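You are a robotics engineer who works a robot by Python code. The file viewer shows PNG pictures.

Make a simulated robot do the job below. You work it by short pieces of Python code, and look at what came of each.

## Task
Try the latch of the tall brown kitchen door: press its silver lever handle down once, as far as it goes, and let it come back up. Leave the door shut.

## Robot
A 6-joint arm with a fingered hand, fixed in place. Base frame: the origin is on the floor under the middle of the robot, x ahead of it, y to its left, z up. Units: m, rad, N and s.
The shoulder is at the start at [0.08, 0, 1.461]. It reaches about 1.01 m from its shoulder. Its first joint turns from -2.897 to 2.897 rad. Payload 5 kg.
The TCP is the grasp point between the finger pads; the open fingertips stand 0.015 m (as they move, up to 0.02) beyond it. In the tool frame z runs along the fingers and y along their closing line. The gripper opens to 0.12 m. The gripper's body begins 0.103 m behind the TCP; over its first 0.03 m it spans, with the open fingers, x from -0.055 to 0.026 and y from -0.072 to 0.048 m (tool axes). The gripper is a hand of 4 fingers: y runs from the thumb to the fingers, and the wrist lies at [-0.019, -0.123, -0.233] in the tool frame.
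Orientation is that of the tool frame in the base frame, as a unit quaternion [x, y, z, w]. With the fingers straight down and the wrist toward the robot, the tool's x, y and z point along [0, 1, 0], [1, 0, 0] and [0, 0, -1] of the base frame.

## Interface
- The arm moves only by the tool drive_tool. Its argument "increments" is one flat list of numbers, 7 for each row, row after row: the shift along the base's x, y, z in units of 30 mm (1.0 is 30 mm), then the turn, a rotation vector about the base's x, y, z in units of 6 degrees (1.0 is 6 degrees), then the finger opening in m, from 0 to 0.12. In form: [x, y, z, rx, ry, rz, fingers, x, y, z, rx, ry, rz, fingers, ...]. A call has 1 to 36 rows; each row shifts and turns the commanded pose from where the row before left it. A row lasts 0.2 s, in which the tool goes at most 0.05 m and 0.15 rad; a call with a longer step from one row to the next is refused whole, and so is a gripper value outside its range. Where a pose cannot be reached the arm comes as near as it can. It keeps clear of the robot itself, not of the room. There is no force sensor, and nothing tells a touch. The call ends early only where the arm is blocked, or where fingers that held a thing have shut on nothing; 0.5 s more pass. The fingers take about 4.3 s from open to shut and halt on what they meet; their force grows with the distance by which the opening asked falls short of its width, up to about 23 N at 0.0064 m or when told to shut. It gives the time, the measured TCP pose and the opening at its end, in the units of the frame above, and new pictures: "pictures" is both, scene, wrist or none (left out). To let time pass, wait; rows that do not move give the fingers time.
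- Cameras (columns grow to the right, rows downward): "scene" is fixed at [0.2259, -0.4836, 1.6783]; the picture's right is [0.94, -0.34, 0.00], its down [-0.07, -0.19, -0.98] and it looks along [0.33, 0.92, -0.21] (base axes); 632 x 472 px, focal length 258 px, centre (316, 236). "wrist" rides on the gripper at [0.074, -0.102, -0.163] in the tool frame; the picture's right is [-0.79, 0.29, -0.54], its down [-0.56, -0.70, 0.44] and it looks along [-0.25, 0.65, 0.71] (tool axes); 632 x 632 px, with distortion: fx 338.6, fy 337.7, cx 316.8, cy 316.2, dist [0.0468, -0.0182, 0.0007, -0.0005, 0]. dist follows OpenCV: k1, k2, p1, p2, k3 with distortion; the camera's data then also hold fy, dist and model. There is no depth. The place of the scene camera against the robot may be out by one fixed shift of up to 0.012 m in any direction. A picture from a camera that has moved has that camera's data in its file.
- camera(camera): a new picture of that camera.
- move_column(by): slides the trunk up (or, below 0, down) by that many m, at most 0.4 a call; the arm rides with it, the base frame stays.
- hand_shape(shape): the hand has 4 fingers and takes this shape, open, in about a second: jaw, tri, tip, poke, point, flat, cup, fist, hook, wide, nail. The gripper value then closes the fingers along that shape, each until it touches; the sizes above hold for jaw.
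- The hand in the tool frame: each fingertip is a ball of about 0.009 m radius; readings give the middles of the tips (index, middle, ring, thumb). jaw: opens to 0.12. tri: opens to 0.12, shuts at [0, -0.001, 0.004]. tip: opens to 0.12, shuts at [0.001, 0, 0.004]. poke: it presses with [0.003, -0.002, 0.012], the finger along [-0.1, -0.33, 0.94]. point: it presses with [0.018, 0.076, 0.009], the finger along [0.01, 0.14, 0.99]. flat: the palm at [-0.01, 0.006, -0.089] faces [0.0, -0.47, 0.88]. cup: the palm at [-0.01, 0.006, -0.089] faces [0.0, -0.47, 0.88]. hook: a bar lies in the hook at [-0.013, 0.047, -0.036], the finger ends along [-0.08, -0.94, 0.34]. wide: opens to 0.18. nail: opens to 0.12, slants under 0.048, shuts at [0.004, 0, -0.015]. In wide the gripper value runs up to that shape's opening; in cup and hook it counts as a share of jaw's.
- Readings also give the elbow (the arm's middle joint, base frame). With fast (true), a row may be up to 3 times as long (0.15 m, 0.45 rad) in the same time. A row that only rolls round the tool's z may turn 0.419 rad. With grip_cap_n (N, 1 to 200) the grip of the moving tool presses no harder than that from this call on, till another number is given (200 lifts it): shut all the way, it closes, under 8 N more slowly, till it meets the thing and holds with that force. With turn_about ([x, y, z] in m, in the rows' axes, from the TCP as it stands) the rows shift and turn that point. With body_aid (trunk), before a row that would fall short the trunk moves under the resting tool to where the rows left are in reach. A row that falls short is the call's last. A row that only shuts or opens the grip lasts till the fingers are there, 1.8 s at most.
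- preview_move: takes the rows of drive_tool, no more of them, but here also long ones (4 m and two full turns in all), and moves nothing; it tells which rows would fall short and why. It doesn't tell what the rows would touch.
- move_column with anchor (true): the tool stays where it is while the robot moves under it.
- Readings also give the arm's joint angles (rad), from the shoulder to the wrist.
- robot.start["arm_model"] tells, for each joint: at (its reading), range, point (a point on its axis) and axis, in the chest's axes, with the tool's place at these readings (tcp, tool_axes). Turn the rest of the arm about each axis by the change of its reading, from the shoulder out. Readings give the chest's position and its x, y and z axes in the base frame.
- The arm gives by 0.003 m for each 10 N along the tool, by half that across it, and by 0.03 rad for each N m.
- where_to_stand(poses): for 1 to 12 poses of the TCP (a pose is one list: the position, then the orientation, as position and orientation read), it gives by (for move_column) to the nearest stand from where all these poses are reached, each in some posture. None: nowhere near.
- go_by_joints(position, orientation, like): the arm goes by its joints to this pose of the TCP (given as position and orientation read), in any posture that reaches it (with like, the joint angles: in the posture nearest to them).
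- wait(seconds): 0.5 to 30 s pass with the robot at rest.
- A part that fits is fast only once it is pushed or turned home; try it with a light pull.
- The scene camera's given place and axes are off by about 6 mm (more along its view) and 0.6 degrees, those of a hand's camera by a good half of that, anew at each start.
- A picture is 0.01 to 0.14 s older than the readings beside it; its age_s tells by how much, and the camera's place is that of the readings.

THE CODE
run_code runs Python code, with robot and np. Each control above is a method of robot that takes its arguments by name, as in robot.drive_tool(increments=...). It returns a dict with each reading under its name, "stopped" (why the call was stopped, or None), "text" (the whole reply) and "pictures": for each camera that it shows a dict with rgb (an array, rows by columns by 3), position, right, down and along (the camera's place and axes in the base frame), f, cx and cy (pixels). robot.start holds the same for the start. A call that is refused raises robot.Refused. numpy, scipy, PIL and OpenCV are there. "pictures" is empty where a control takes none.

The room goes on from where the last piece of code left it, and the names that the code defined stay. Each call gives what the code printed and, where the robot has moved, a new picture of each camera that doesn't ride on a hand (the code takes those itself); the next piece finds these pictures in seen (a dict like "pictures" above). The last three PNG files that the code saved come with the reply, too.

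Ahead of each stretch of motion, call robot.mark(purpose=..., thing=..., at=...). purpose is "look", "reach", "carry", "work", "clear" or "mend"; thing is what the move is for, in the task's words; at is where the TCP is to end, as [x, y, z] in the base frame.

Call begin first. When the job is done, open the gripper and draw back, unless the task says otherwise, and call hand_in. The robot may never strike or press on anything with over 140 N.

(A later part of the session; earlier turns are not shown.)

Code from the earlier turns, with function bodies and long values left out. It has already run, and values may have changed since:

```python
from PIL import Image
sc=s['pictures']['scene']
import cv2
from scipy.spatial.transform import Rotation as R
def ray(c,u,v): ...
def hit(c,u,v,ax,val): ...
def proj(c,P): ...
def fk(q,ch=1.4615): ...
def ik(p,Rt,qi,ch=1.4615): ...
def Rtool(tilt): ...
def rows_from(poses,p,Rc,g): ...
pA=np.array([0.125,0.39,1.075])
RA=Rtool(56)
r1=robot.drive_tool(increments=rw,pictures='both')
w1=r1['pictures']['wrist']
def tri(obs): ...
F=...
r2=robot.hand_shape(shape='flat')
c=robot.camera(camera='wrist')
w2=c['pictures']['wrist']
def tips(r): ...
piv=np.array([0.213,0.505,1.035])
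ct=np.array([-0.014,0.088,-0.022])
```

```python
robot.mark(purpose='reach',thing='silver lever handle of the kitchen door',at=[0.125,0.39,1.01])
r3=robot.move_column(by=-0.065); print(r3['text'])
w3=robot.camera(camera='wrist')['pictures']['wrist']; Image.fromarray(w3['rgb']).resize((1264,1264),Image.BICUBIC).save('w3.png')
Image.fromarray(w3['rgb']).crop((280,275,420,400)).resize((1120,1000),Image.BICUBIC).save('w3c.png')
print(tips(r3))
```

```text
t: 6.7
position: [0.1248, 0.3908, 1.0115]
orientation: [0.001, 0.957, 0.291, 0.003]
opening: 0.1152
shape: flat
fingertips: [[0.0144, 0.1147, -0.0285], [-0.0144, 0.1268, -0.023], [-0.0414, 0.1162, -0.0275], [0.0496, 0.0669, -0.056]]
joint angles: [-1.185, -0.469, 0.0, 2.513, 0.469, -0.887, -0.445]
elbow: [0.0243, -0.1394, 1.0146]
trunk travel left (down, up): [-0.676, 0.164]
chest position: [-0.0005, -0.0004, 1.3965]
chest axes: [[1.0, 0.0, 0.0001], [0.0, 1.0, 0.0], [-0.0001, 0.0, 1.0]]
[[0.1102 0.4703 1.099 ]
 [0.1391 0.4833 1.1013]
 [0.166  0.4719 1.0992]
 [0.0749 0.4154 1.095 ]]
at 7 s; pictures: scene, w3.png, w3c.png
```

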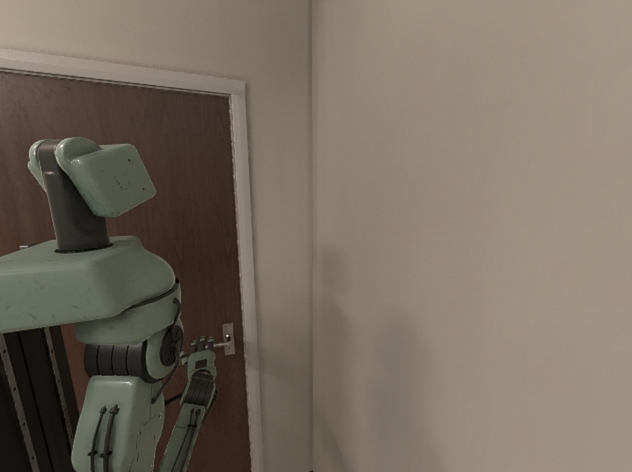

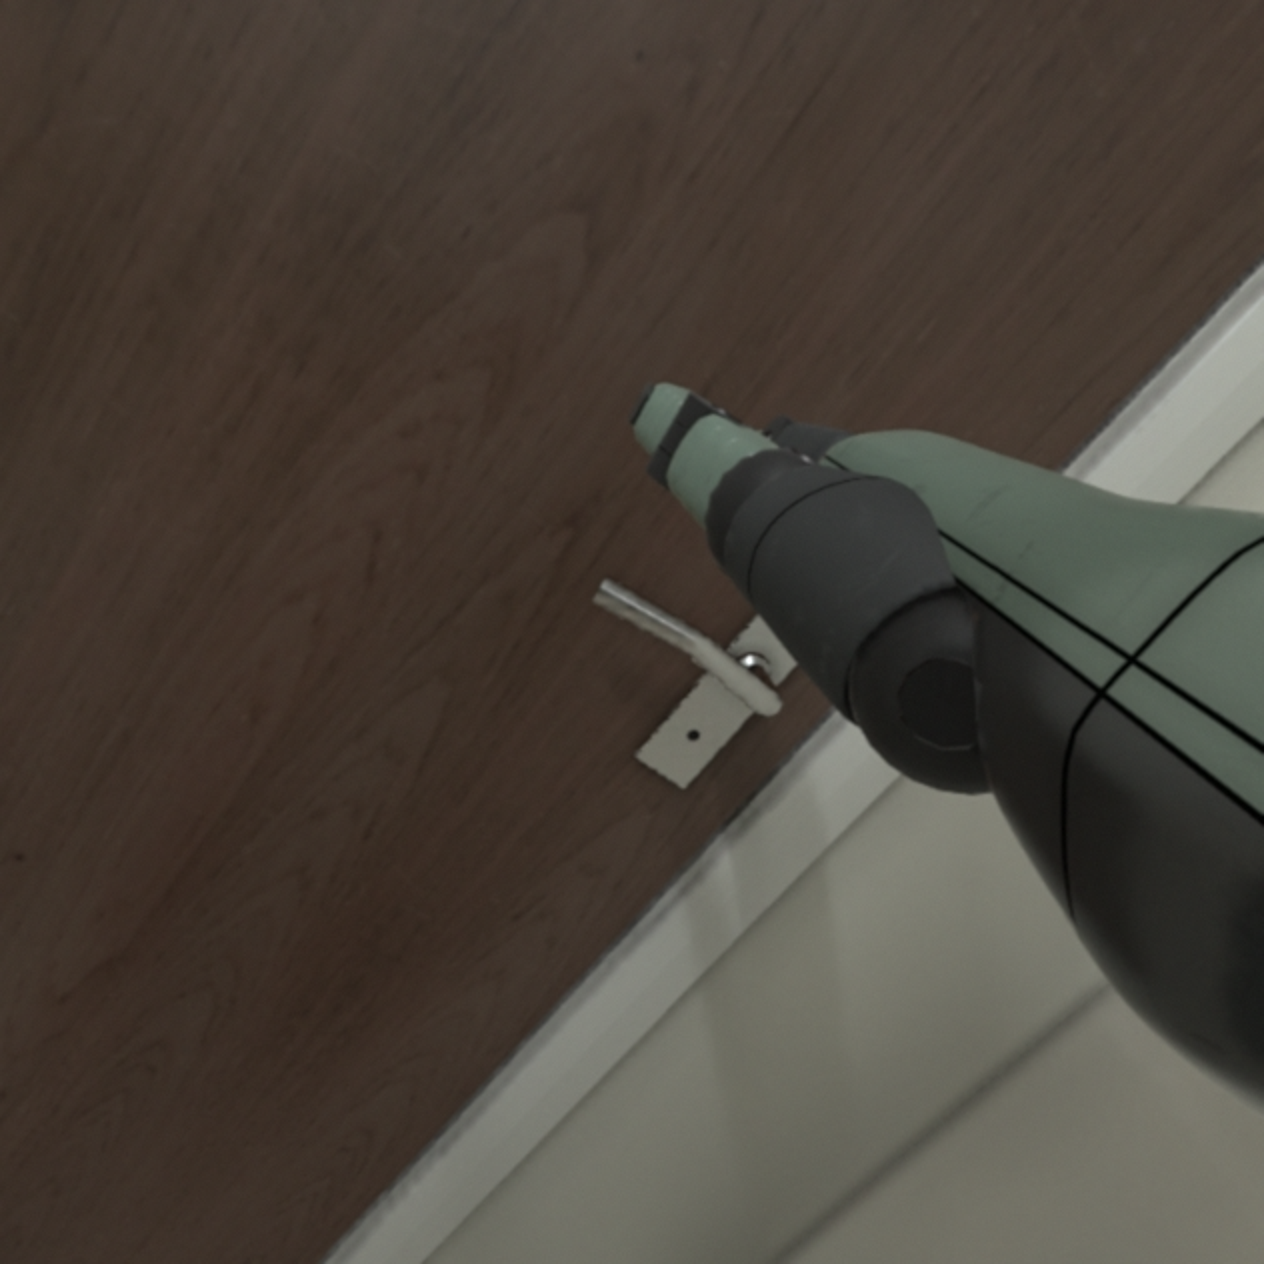

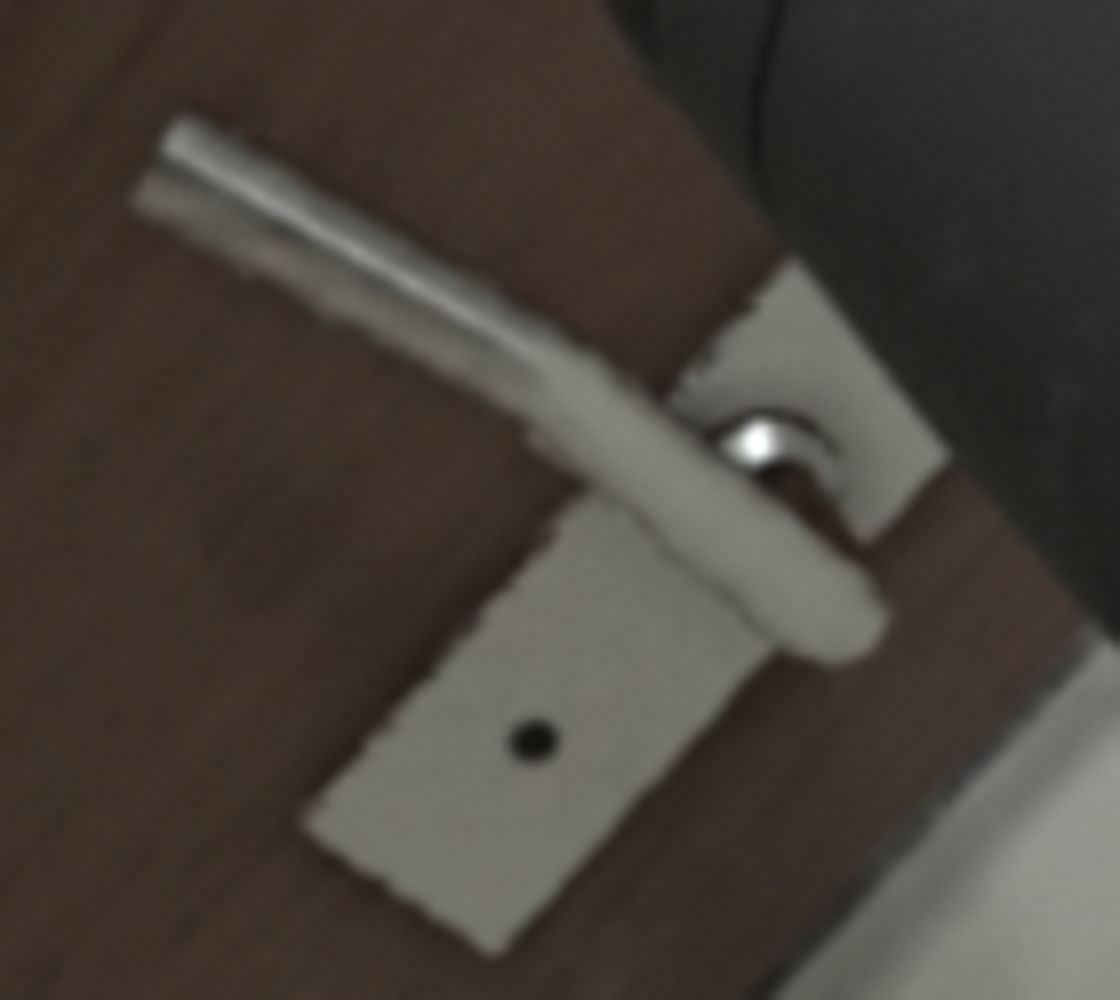

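```python
def cp(o,uv): return (o[0]+uv[0]/8-0.5,o[1]+uv[1]/8-0.5)
o2=(250,315);o3=(280,275)
F={'tip':((104,210),(158,160),(198.0,348.7)),'hole':((526,704),(534,741),(228.8,347.2)),'bl':((304,781),(299,821),(224.5,355.2)),'br':((493,908),(492,960),(234.5,353.3)),
'hub':((772,618),(830,610),(228.3,342.8)),'mid':((478,412),(545,385),(214,344.5))}
for k,(a,b,c_) in F.items():
    print(k,tri([(w2,cp(o2,a)),(w3,cp(o3,b))]),tri([(w2,cp(o2,a)),(w3,cp(o3,b)),(sc,c_)]))
print(w2['position'],w3['position'])
for y in (0.555,0.565,0.575):
    print(y,[hit(w2,*cp(o2,uv),1,y) for uv in [(738,465),(881,106),(1078,254),(304,781),(493,908),(526,704)]])
for i in range(4):
    c=robot.camera(camera='wrist')['pictures']['wrist']; print(c['position'],c['along'])
Image.fromarray(seen['scene']['rgb']).crop((160,300,270,400)).resize((1100,1000),Image.BICUBIC).save('s3c.png')
print([ (proj(sc,t)+0.5-[160,300])*10 for t in tips(r3)])
Image.fromarray(seen['scene']['rgb']).crop((0,210,80,280)).resize((800,700),Image.BICUBIC).save('s3d.png')
```

```text
tip (array([0.1155, 0.5497, 1.0144]), [0.0004, 0.0004]) (array([0.1052, 0.518 , 1.0279]), [0.0039, 0.0078, 0.0106])
hole (array([0.2292, 0.5942, 0.964 ]), [0.0003, 0.0003]) (array([0.213 , 0.5638, 0.979 ]), [0.0017, 0.0051, 0.0056])
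bl (array([0.2097, 0.5981, 0.9291]), [0.0, 0.0]) (array([0.1927, 0.56  , 0.9497]), [0.0021, 0.0046, 0.0039])
br (array([0.2498, 0.5954, 0.9286]), [0.0003, 0.0003]) (array([0.2329, 0.5651, 0.9453]), [0.0014, 0.004, 0.0034])
hub (array([0.2271, 0.5466, 1.0192]), [0.0004, 0.0004]) (array([0.2128, 0.5226, 1.0282]), [0.0015, 0.0043, 0.0044])
mid (array([0.1729, 0.544 , 1.0217]), [0.0009, 0.0009]) (array([0.1611, 0.5202, 1.0318]), [0.002, 0.0064, 0.0079])
[0.0532 0.2151 1.1525] [0.0537 0.2144 1.0878]
0.555 [array([0.2111, 0.555 , 1.0325]), array([0.1919, 0.555 , 1.087 ]), array([0.2287, 0.555 , 1.0864]), array([0.192 , 0.555 , 0.9542]), array([0.2285, 0.555 , 0.9524]), array([0.2107, 0.555 , 0.9835])]
0.565 [array([0.2157, 0.565 , 1.029 ]), array([0.196, 0.565, 1.085]), array([0.2339, 0.565 , 1.0845]), array([0.1961, 0.565 , 0.9484]), array([0.2337, 0.565 , 0.9465]), array([0.2153, 0.565 , 0.9786])]
0.575 [array([0.2204, 0.575 , 1.0255]), array([0.2001, 0.575 , 1.0831]), array([0.239 , 0.575 , 1.0825]), array([0.2002, 0.575 , 0.9426]), array([0.2389, 0.575 , 0.9406]), array([0.22  , 0.575 , 0.9736])]
[0.0537 0.2144 1.0878] [ 0.2558  0.9395 -0.2278]
[0.0537 0.2144 1.0878] [ 0.2558  0.9395 -0.2278]
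[0.0537 0.2144 1.0878] [ 0.2558  0.9395 -0.2278]
[0.0537 0.2144 1.0878] [ 0.2558  0.9395 -0.2278]
[array([396.4924, 410.7664]), array([481.2677, 370.2146]), array([557.1   , 377.3257]), array([274.7874, 531.4589])]
at 7 s; pictures: s3c.png, s3d.png
```

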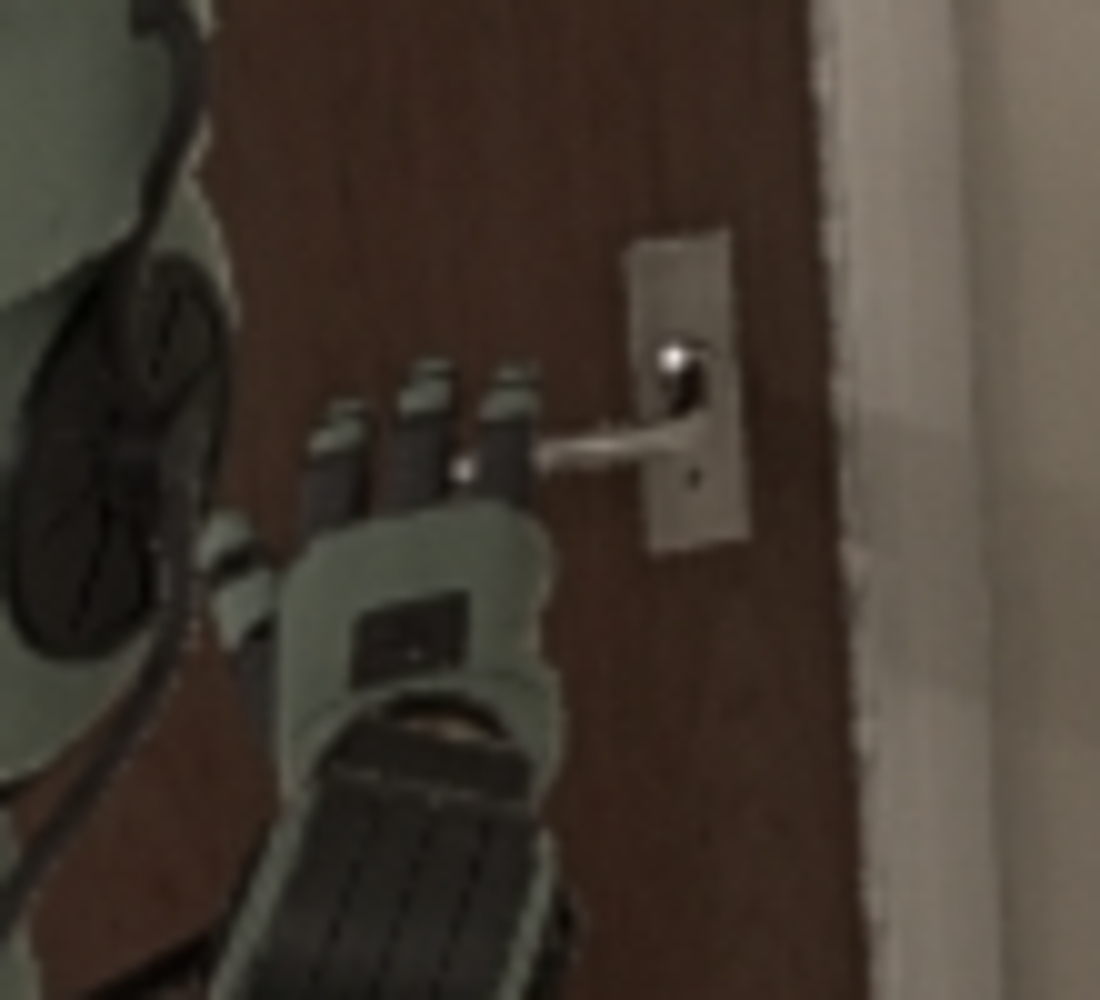

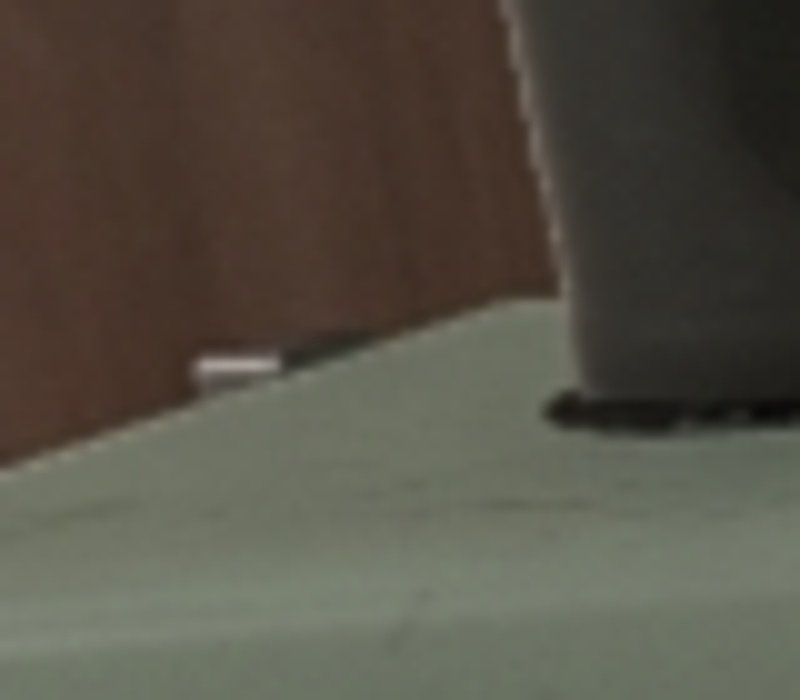

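```python
scc=dict(sc); scc['cx']=316-4.6; scc['cy']=236.7
for k,(a,b,c_) in F.items():
    print(k,tri([(w2,cp(o2,a)),(w3,cp(o3,b)),(scc,c_)]))
for y in (0.59,0.595,0.60):
    print(y,[hit(w2,*cp(o2,uv),1,y) for uv in [(738,465),(881,106),(1078,254),(304,781),(493,908),(526,704)]])
print([hit(w3,*cp(o3,uv),1,0.548) for uv in [(185,115),(132,203),(590,350),(530,435),(860,560),(790,655),(880,645)]])
print('corner',hit(scc,312,470,2,0.08),hit(scc,312,300,0,0.61))
```

```text
tip (array([0.1131, 0.5423, 1.0175]), [0.0006, 0.002, 0.0025])
hole (array([0.2288, 0.5933, 0.9643]), [0.0004, 0.0002, 0.0002])
bl (array([0.2081, 0.5934, 0.9307]), [0.001, 0.0004, 0.0014])
br (array([0.2506, 0.5962, 0.9274]), [0.0009, 0.0007, 0.0014])
hub (array([0.2272, 0.5454, 1.0187]), [0.0013, 0.0007, 0.0019])
mid (array([0.1726, 0.544 , 1.022 ]), [0.0007, 0.0013, 0.0008])
0.59 [array([0.2273, 0.59  , 1.0202]), array([0.2062, 0.59  , 1.0802]), array([0.2468, 0.59  , 1.0796]), array([0.2063, 0.59  , 0.9338]), array([0.2466, 0.59  , 0.9318]), array([0.2269, 0.59  , 0.9661])]
0.595 [array([0.2296, 0.595 , 1.0184]), array([0.2082, 0.595 , 1.0793]), array([0.2494, 0.595 , 1.0787]), array([0.2084, 0.595 , 0.9309]), array([0.2492, 0.595 , 0.9289]), array([0.2292, 0.595 , 0.9637])]
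0.6 [array([0.232 , 0.6   , 1.0166]), array([0.2103, 0.6   , 1.0783]), array([0.252 , 0.6   , 1.0777]), array([0.2104, 0.6   , 0.928 ]), array([0.2518, 0.6   , 0.9259]), array([0.2316, 0.6   , 0.9612])]
[array([0.1147, 0.548 , 1.0216]), array([0.1164, 0.548 , 1.0082]), array([0.1769, 0.548 , 1.0282]), array([0.1783, 0.548 , 1.0141]), array([0.2266, 0.548 , 1.027 ]), array([0.2284, 0.548 , 1.0104]), array([0.2375, 0.548 , 1.0191])]
corner [0.624 0.601 0.08 ] [0.61   0.5641 1.1394]
at 7 s; pictures: none, as the robot has not moved
```

```python
piv=np.array([0.228,0.546,1.019])
Ry=lambda d:R.from_rotvec([0,-np.radians(d),0])
RB=Ry(6)*Rtool(60)
ct=np.array([-0.0144,0.1268,-0.023])-Rtool(60).inv().apply([0,0.029,0])
pB=np.array([0.154,0.546,1.042])-RB.apply(ct); print(pB)
pc=pA+[0,0,-0.065]; Rc=RA
N=9; poses=[]; mid=np.array([pB[0],pB[1],pB[2]+0.035])
for k in range(1,N+1):
    u=k/N; u=0.4*u+0.6*(3*u*u-2*u**3)
    poses.append(((1-u)**2*pc+2*u*(1-u)*mid+u*u*pB, R.from_rotvec((RB*Rc.inv()).as_rotvec()*u)*Rc))
rw=rows_from(poses,pc,Rc,0.12)
pv=robot.preview_move(increments=rw)['text']; print(pv)
if 'every row is in reach' in pv:
    robot.mark(purpose='reach',thing='silver lever handle of the kitchen door',at=[float(x) for x in pB])
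    r4=robot.drive_tool(increments=rw,pictures='both'); print(r4['text']); print(tips(r4))
    w4=r4['pictures']['wrist']; Image.fromarray(w4['rgb']).resize((1264,1264),Image.BICUBIC).save('w4.png')
    Image.fromarray(r4['pictures']['scene']['rgb']).crop((160,300,270,400)).resize((1100,1000),Image.BICUBIC).save('s4c.png')
```

```text
[0.1484 0.4767 0.9576]
every row is in reach
fingertips at the last pose, as now bent (base frame): [[0.125, 0.562, 1.039], [0.154, 0.575, 1.043], [0.182, 0.563, 1.045], [0.091, 0.507, 1.035]]
t: 8.9
position: [0.1482, 0.4769, 0.9582]
orientation: [-0.014, 0.964, 0.259, 0.051]
opening: 0.1152
shape: flat
fingertips: [[0.0144, 0.1147, -0.0285], [-0.0144, 0.1268, -0.023], [-0.0414, 0.1162, -0.0275], [0.0488, 0.068, -0.0561]]
joint angles: [-1.29, -0.243, 0.0, 2.248, 0.29, -0.866, -0.4]
elbow: [0.0635, -0.06, 0.9929]
joints allow a turn about the tool's z of: [2.094, -1.745]
trunk travel left (down, up): [-0.676, 0.164]
chest position: [-0.0004, -0.0004, 1.3965]
chest axes: [[1.0, 0.0, 0.0], [0.0, 1.0, 0.0], [0.0, 0.0, 1.0]]
[[0.1252 0.5619 1.0384]
 [0.1536 0.5751 1.0427]
 [0.1807 0.5637 1.0441]
 [0.0909 0.5076 1.0352]]
at 9 s; pictures: scene, w4.png, s4c.png
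```

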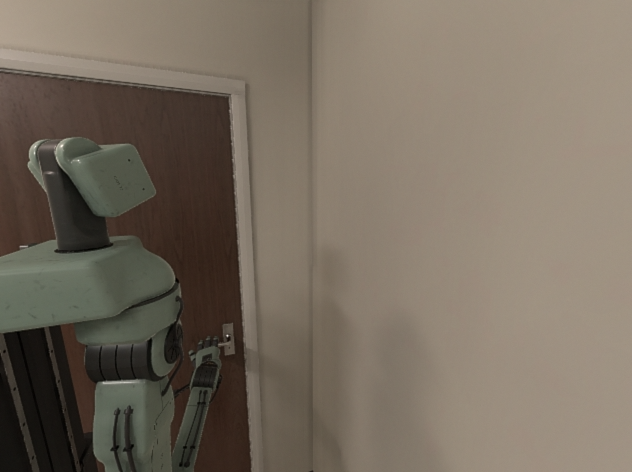

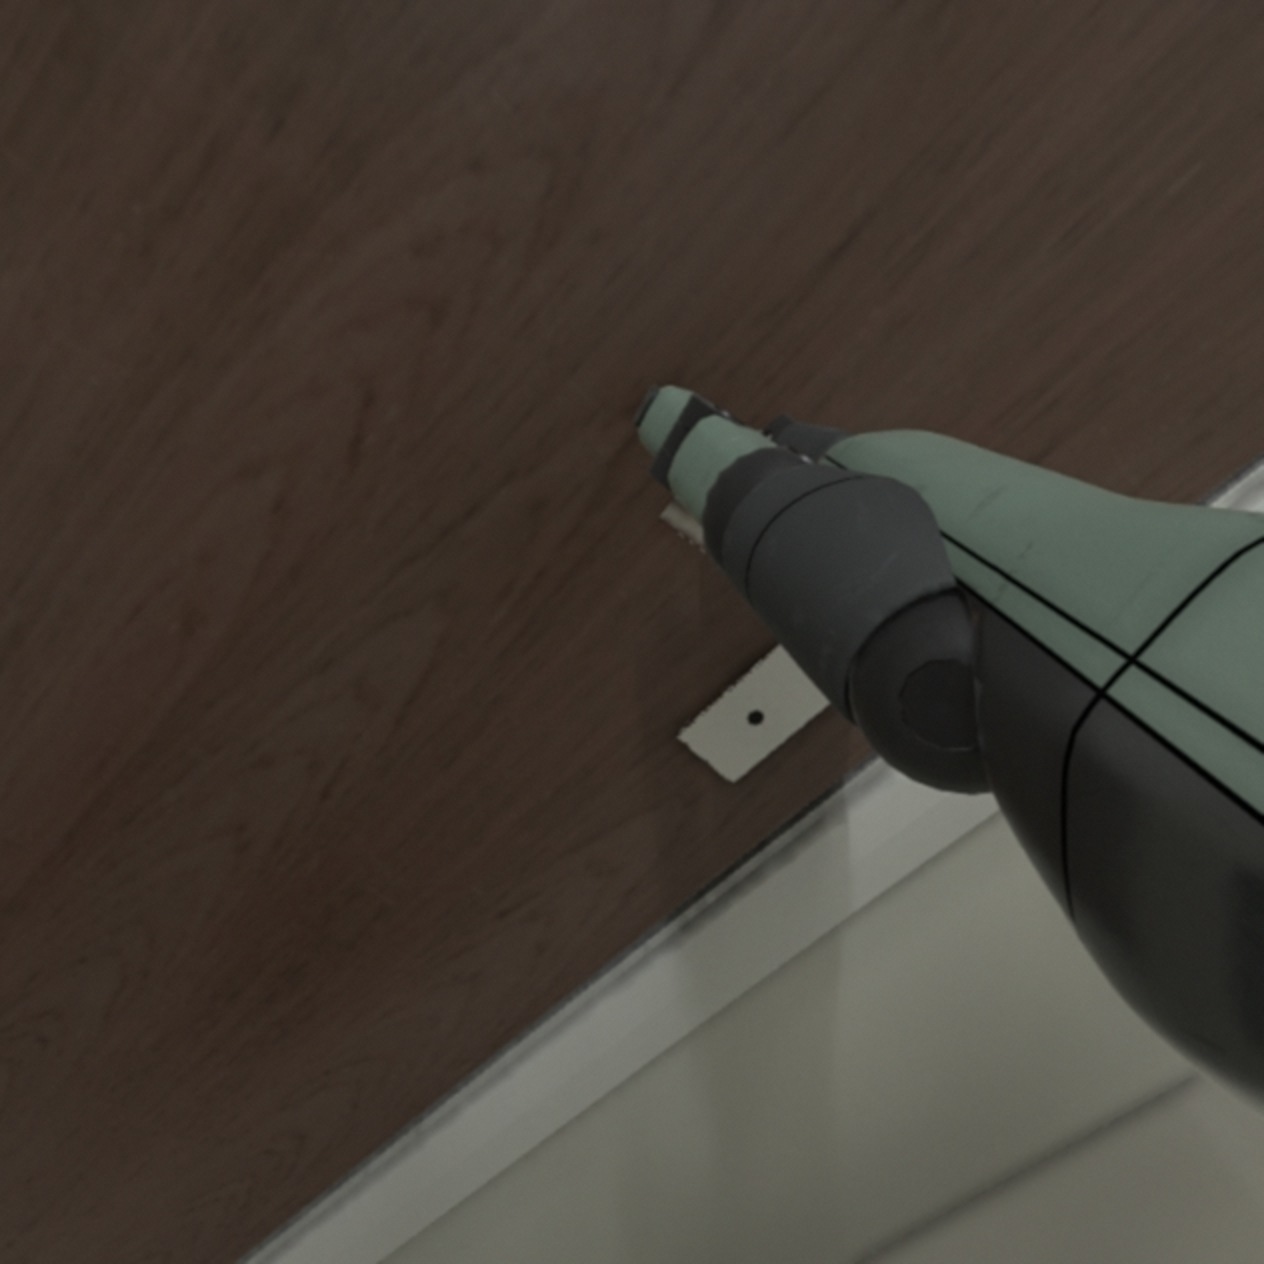

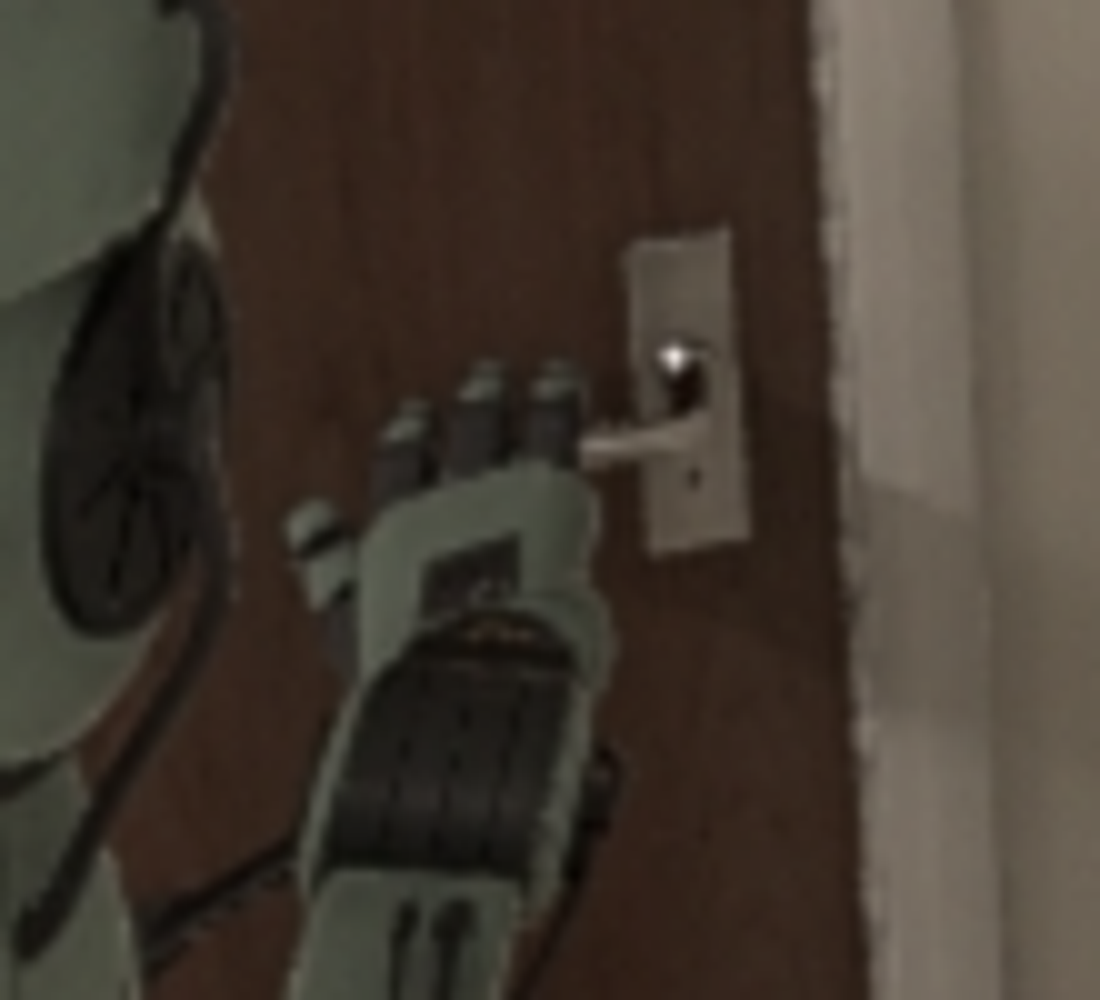

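```python
h=lambda u,v:(u/2-0.5,v/2-0.5)
for k,uv in {'hole':(755.5,717.5),'bl':(678,737),'br':(733,782.5)}.items():
    a,b,c_=F[k]; print(k,tri([(w2,cp(o2,a)),(w3,cp(o3,b)),(w4,h(*uv))]))
print('tipbottom',tri([(w2,cp(o2,(80,250))),(w3,cp(o3,(131,203))),(w4,h(660,515))]))
# vertical edges: architrave outer edge, door edge
def vline(obs):
    A=[];b=[]
    for c,uv in obs:
        p,d=ray(c,*uv); n=np.array([-d[1],d[0]]); n/=np.linalg.norm(n); A.append(n); b.append(n@p[:2])
    return np.linalg.lstsq(np.array(A),np.array(b),rcond=None)[:2]
print('outer',vline([(w3,h(422,1263)),(w4,h(382,1263)),(scc,(160+96.5,340))]))
print('door edge',vline([(w3,h(325,1263)),(w4,h(236,1263)),(scc,(160+82.7,340))]))
Image.fromarray(w4['rgb']).crop((310,240,450,365)).resize((1120,1000),Image.BICUBIC).save('w4c.png')
Image.fromarray(w4['rgb']).crop((310,365,450,490)).resize((1120,1000),Image.BICUBIC).save('w4d.png')
```

```text
hole (array([0.2285, 0.5924, 0.9647]), [0.0005, 0.0002, 0.0003])
bl (array([0.2081, 0.5925, 0.9316]), [0.0009, 0.0006, 0.0013])
br (array([0.2464, 0.5889, 0.9322]), [0.0004, 0.0009, 0.0006])
tipbottom (array([0.1161, 0.5476, 1.0085]), [0.0007, 0.0003, 0.0006])
outer (array([0.3488, 0.5804]), array([0.]))
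door edge (array([0.2903, 0.5954]), array([0.]))
at 9 s; pictures: w4c.png, w4d.png
```

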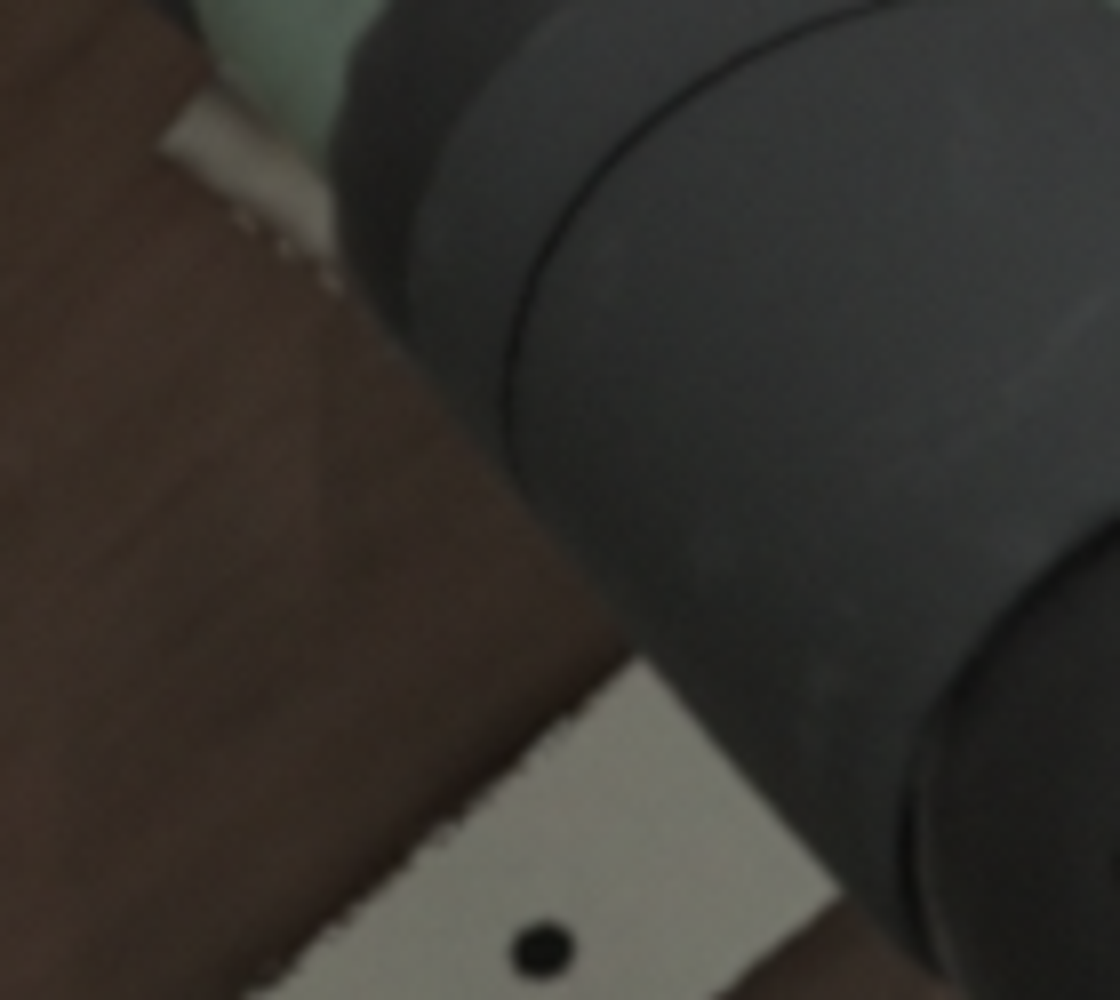

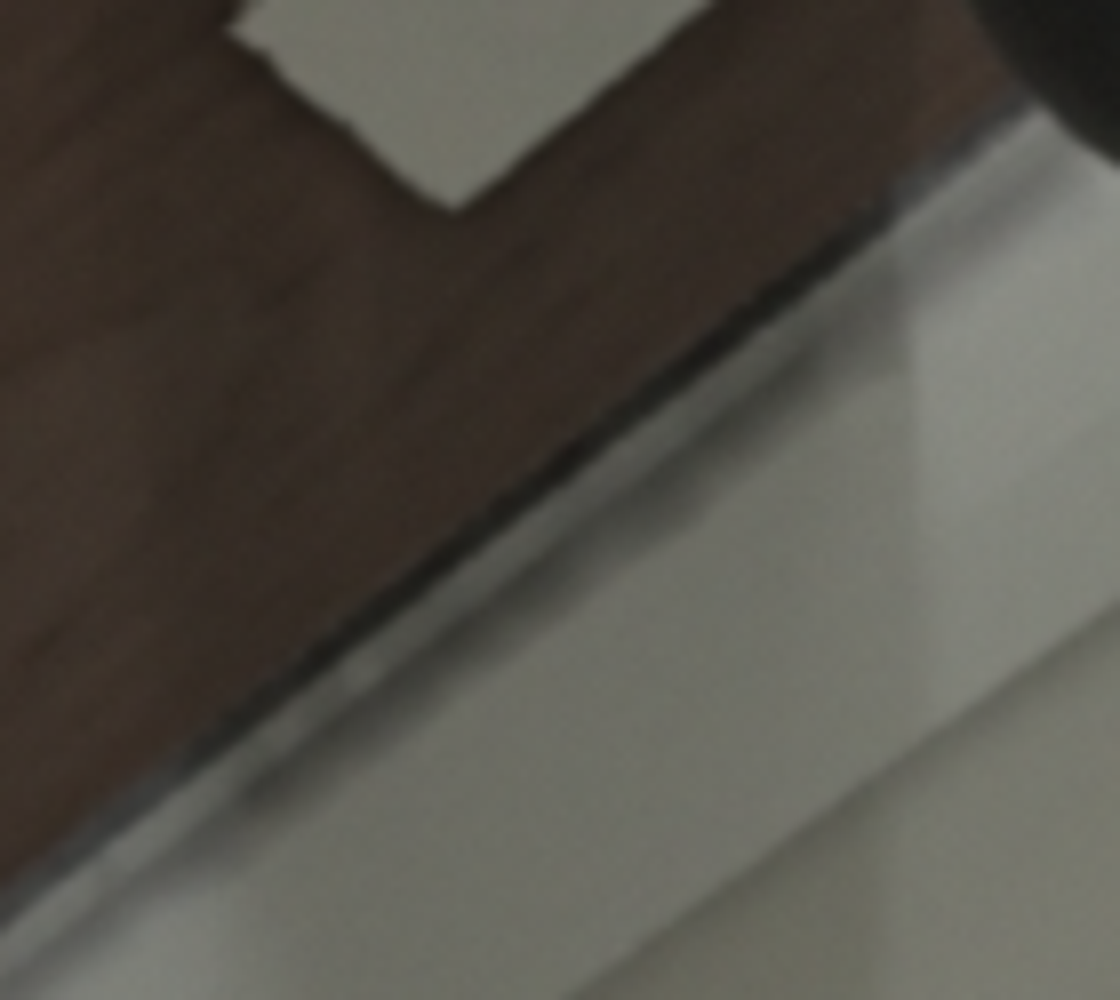

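```python
def pose(th,drop=0.005):
    return piv+Ry(th).apply(pB-[0,0,drop]-piv), Ry(th)*RB
cur=(pB,RB)
def go(poses):
    global cur
    r=robot.drive_tool(increments=rows_from(poses,*cur,0.12),pictures='both'); cur=poses[-1]
    print(r['text']); print('err',np.array(r['position'])-cur[0],np.degrees((R.from_quat(r['orientation'])*cur[1].inv()).as_rotvec()))
    print('tip defl',np.array(r['fingertips'])-np.array(r4['fingertips'])); print(tips(r))
    Image.fromarray(r['pictures']['wrist']['rgb']).save('wf.png')
    Image.fromarray(r['pictures']['wrist']['rgb']).crop((290,200,430,325)).resize((1120,1000),Image.BICUBIC).save('wc.png')
    Image.fromarray(r['pictures']['scene']['rgb']).crop((160,300,270,400)).resize((1100,1000),Image.BICUBIC).save('sc.png')
    return r
pv=robot.preview_move(increments=rows_from([pose(t) for t in range(0,61,4)],*cur,0.12))['text']; print(pv)
if 'every row is in reach' in pv:
    robot.mark(purpose='work',thing='silver lever handle of the kitchen door',at=[float(x) for x in pose(28)[0]])
    r5=go([pose(t) for t in (0,3.5,7,10.5,14,17.5,21,24.5,28)])
```

```text
every row is in reach
fingertips at the last pose, as now bent (base frame): [[0.165, 0.562, 0.938], [0.176, 0.575, 0.965], [0.188, 0.563, 0.99], [0.151, 0.508, 0.907]]
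t: 11.2
position: [0.1883, 0.4766, 0.9241]
orientation: [-0.077, 0.923, 0.251, 0.282]
opening: 0.0002
shape: flat
fingertips: [[0.0159, 0.116, -0.0313], [-0.0144, 0.1268, -0.023], [-0.0414, 0.1162, -0.0275], [0.0488, 0.068, -0.0561]]
joint angles: [-1.386, -0.291, 0.0, 2.138, -0.072, -0.602, -0.559]
elbow: [0.0642, -0.0793, 0.9948]
joints allow a turn about the tool's z of: [0.0, -1.92]
trunk travel left (down, up): [-0.676, 0.164]
chest position: [-0.0006, -0.0007, 1.3965]
chest axes: [[1.0, 0.0, 0.0002], [0.0, 1.0, 0.0002], [-0.0002, -0.0002, 1.0]]
err [-0.0006 -0.0001  0.0011] [0.3432 0.0126 0.2714]
tip defl [[ 0.0015  0.0013 -0.0028]
 [ 0.      0.      0.    ]
 [ 0.      0.      0.    ]
 [ 0.      0.      0.    ]]
[[0.1271 0.5607 0.9863]
 [0.1532 0.5743 1.0018]
 [0.1764 0.5629 1.0157]
 [0.1015 0.5068 0.9655]]
at 11 s; pictures: scene, wf.png, wc.png, sc.png
```

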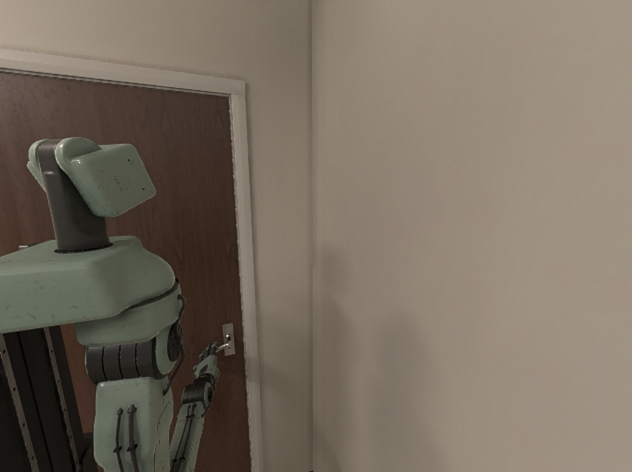

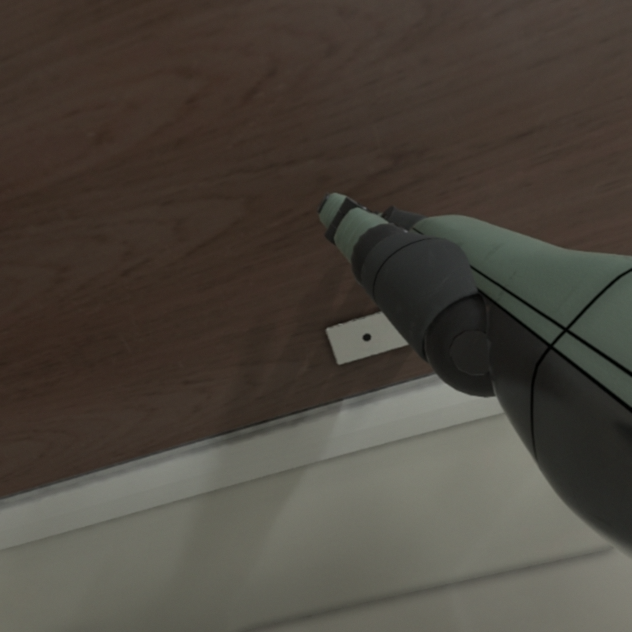

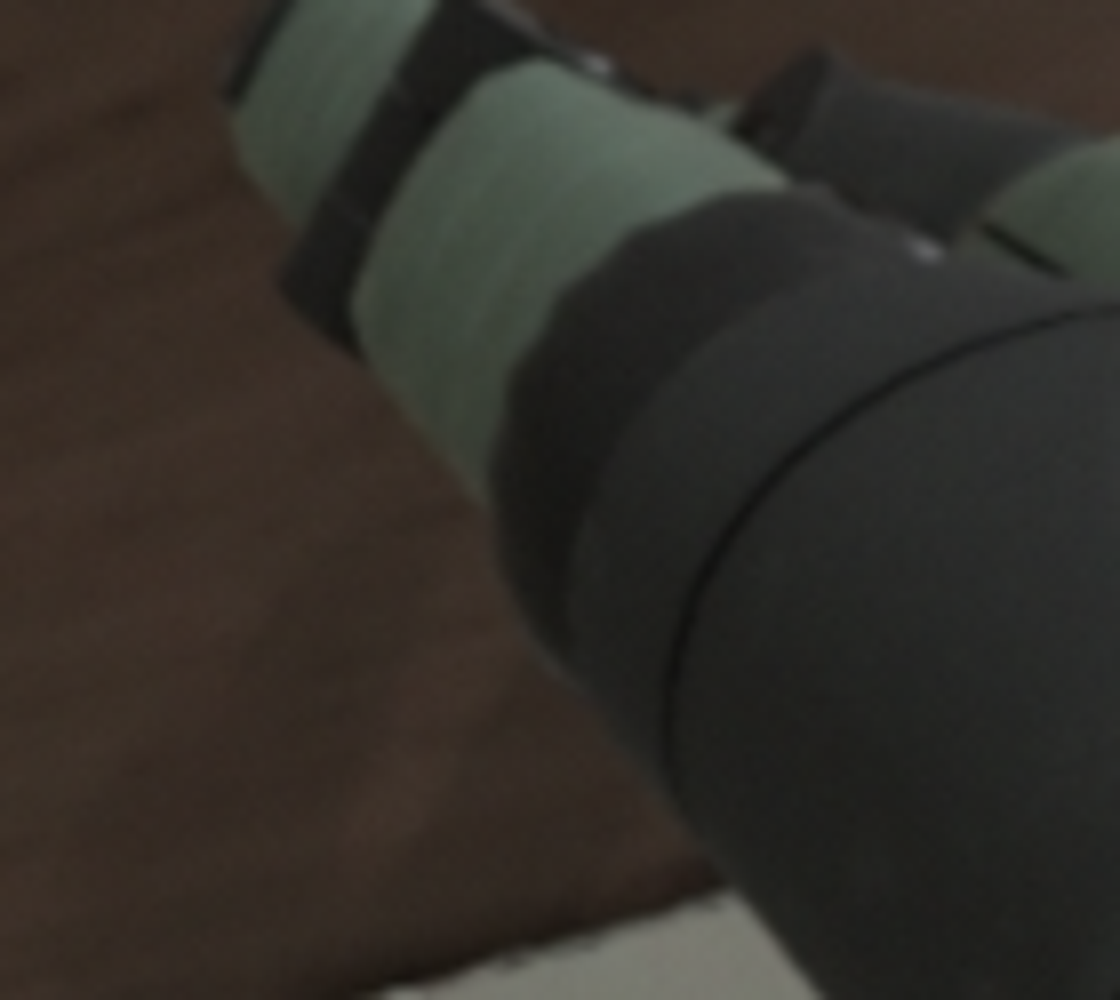

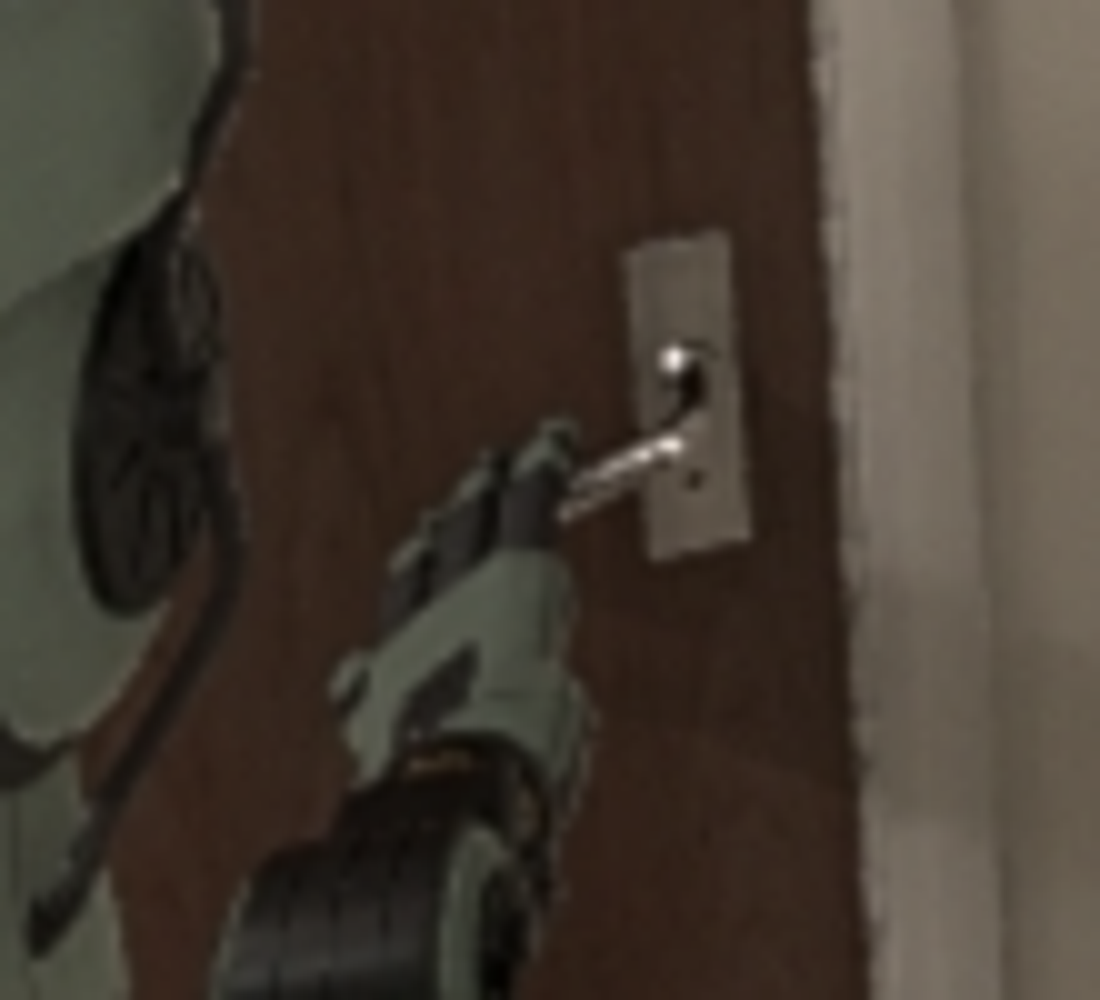

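```python
def hole_px(c):
    g=c['rgb'].astype(float).mean(2); u,v=proj(c,[0.2285,0.5924,0.9647])
    for _ in range(3):
        U,V=np.meshgrid(np.arange(int(round(u))-7,int(round(u))+8),np.arange(int(round(v))-7,int(round(v))+8)); P=g[V,U]
        W=np.clip(np.percentile(P,70)-15-P,0,None); u,v=(W*U).sum()/W.sum(),(W*V).sum()/W.sum()
    return np.array([u,v])
w5=r5['pictures']['wrist']
for c in (w2,w3,w4,w5): 
    hp=hole_px(c); print(hp,proj(c,[0.2285,0.5924,0.9647]),proj(c,[0.2285,0.5874,0.9647]))
def rect(c,y,x0=0.08,x1=0.36,z0=0.88,z1=1.11,res=0.0004):
    X,Z=np.meshgrid(np.arange(x0,x1,res),np.arange(z1,z0,-res)); P=np.stack([X,np.full_like(X,y),Z],-1)-np.array(c['position'])
    a=P@c['along']; xn=P@c['right']/a; yn=P@c['down']/a
    if 'dist' in c:
        k1,k2,p1,p2,_=c['dist']; rr=xn*xn+yn*yn; f=1+k1*rr+k2*rr*rr
        xn,yn=xn*f+2*p1*xn*yn+p2*(rr+2*xn*xn),yn*f+p1*(rr+2*yn*yn)+2*p2*xn*yn
    return cv2.remap(c['rgb'],(c['cx']+c['f']*xn).astype('f4'),(c['cy']+c.get('fy',c['f'])*yn).astype('f4'),cv2.INTER_CUBIC)
def scn(r): d=dict(scc); d['rgb']=r['pictures']['scene']['rgb']; return d
im=np.vstack([np.hstack([rect(w4,0.595),rect(w5,0.595)]),np.hstack([rect(scn(r4),0.546),rect(scn(r5),0.546)])])
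Image.fromarray(np.clip(im*1.5,0,255).astype('u1')).save('cmp.png')
def shift(a,b,box):
    x0,y0,x1,y1=box; A=cv2.cvtColor(a,cv2.COLOR_RGB2GRAY).astype('f4'); B=cv2.cvtColor(b,cv2.COLOR_RGB2GRAY).astype('f4')
    M=np.array([[1,0,x0],[0,1,y0]],'f4')
    _,M=cv2.findTransformECC(A[y0:y1,x0:x1].copy(),B,M,cv2.MOTION_TRANSLATION,(3,100,1e-6),None,3); return M[:,2]-[x0,y0]
for r in (r1,r4,r5):
    print([shift(sc['rgb'],r['pictures']['scene']['rgb'],b) for b in [(218,318,238,332),(222,350,240,360),(215,70,255,92)]])
```

```text
[315.2177 402.509 ] [315.4437 402.8148] [315.6836 405.0651]
[346.2788 367.2183] [346.1795 366.9553] [346.7683 368.8685]
[377.3481 358.4427] [377.0452 357.9204] [378.0172 360.5418]
[366.4249 336.9741] [366.2266 338.5341] [367.095  340.9042]
[array([-0.0244,  0.0188]), array([-0.005 ,  0.0001]), array([-0.0126, -0.2219])]
[array([-0.0129,  0.1589]), array([-0.0723,  0.0719]), array([-0.0075, -0.1955])]
[array([-0.0964,  0.3159]), array([0.0532, 0.3668]), array([-0.0529, -0.2434])]
at 11 s; pictures: cmp.png
```

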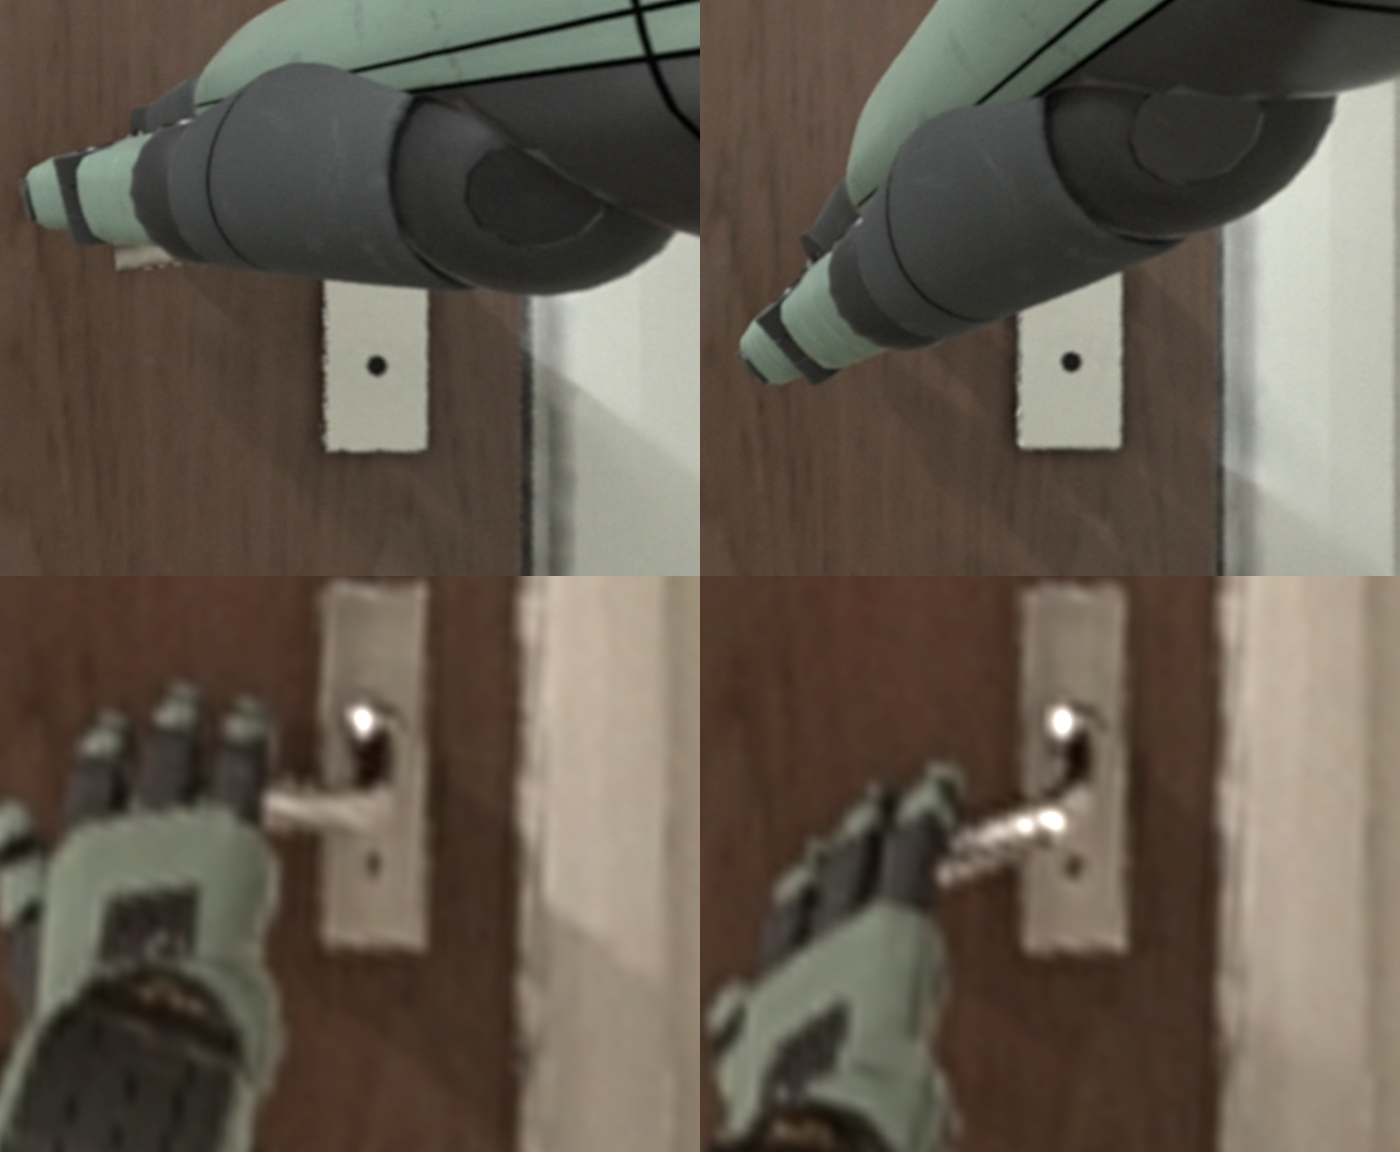

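```python
def pose2(th,dy,drop=0.005):
    p,Rr=pose(th,drop); return p+[0,dy,0],Rr
robot.mark(purpose='work',thing='silver lever handle of the kitchen door',at=[float(x) for x in pose2(42,0.003)[0]])
r6=go([pose2(t,d) for t,d in zip((31,34,37,39.5,42),(0.001,0.002,0.003,0.003,0.003))])
def cmp(ra,rb):
    im=np.vstack([np.hstack([rect(ra['pictures']['wrist'],0.595),rect(rb['pictures']['wrist'],0.595)]),np.hstack([rect(scn(ra),0.546),rect(scn(rb),0.546)])])
    Image.fromarray(np.clip(im*1.5,0,255).astype('u1')).save('cmp.png')
    print([shift(sc['rgb'],rb['pictures']['scene']['rgb'],b) for b in [(218,318,238,332),(215,70,255,92)]])
cmp(r5,r6)
```

```text
t: 12.7
position: [0.2122, 0.4807, 0.9185]
orientation: [-0.106, 0.882, 0.24, 0.391]
opening: 0.0002
shape: flat
fingertips: [[0.0155, 0.116, -0.0304], [-0.0144, 0.1268, -0.023], [-0.0414, 0.1162, -0.0275], [0.0488, 0.068, -0.0561]]
joint angles: [-1.407, -0.295, 0.0, 2.065, -0.286, -0.478, -0.583]
elbow: [0.0649, -0.0802, 0.9976]
joints allow a turn about the tool's z of: [0.0, -2.269]
trunk travel left (down, up): [-0.676, 0.164]
chest position: [-0.0009, -0.0005, 1.3965]
chest axes: [[1.0, 0.0001, 0.0004], [-0.0001, 1.0, 0.0001], [-0.0004, -0.0001, 1.0]]
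err [-0.001   0.001   0.0021] [0.3156 0.1943 0.2898]
tip defl [[ 0.0011  0.0013 -0.0019]
 [ 0.      0.      0.    ]
 [ 0.      0.      0.    ]
 [ 0.      0.      0.    ]]
[[0.1389 0.5653 0.9641]
 [0.1596 0.5784 0.9857]
 [0.1789 0.5669 1.0047]
 [0.1181 0.511  0.938 ]]
[array([ 0.2246, -0.4023]), array([-0.0437, -0.2353])]
at 13 s; pictures: scene, wc.png, sc.png, cmp.png
```

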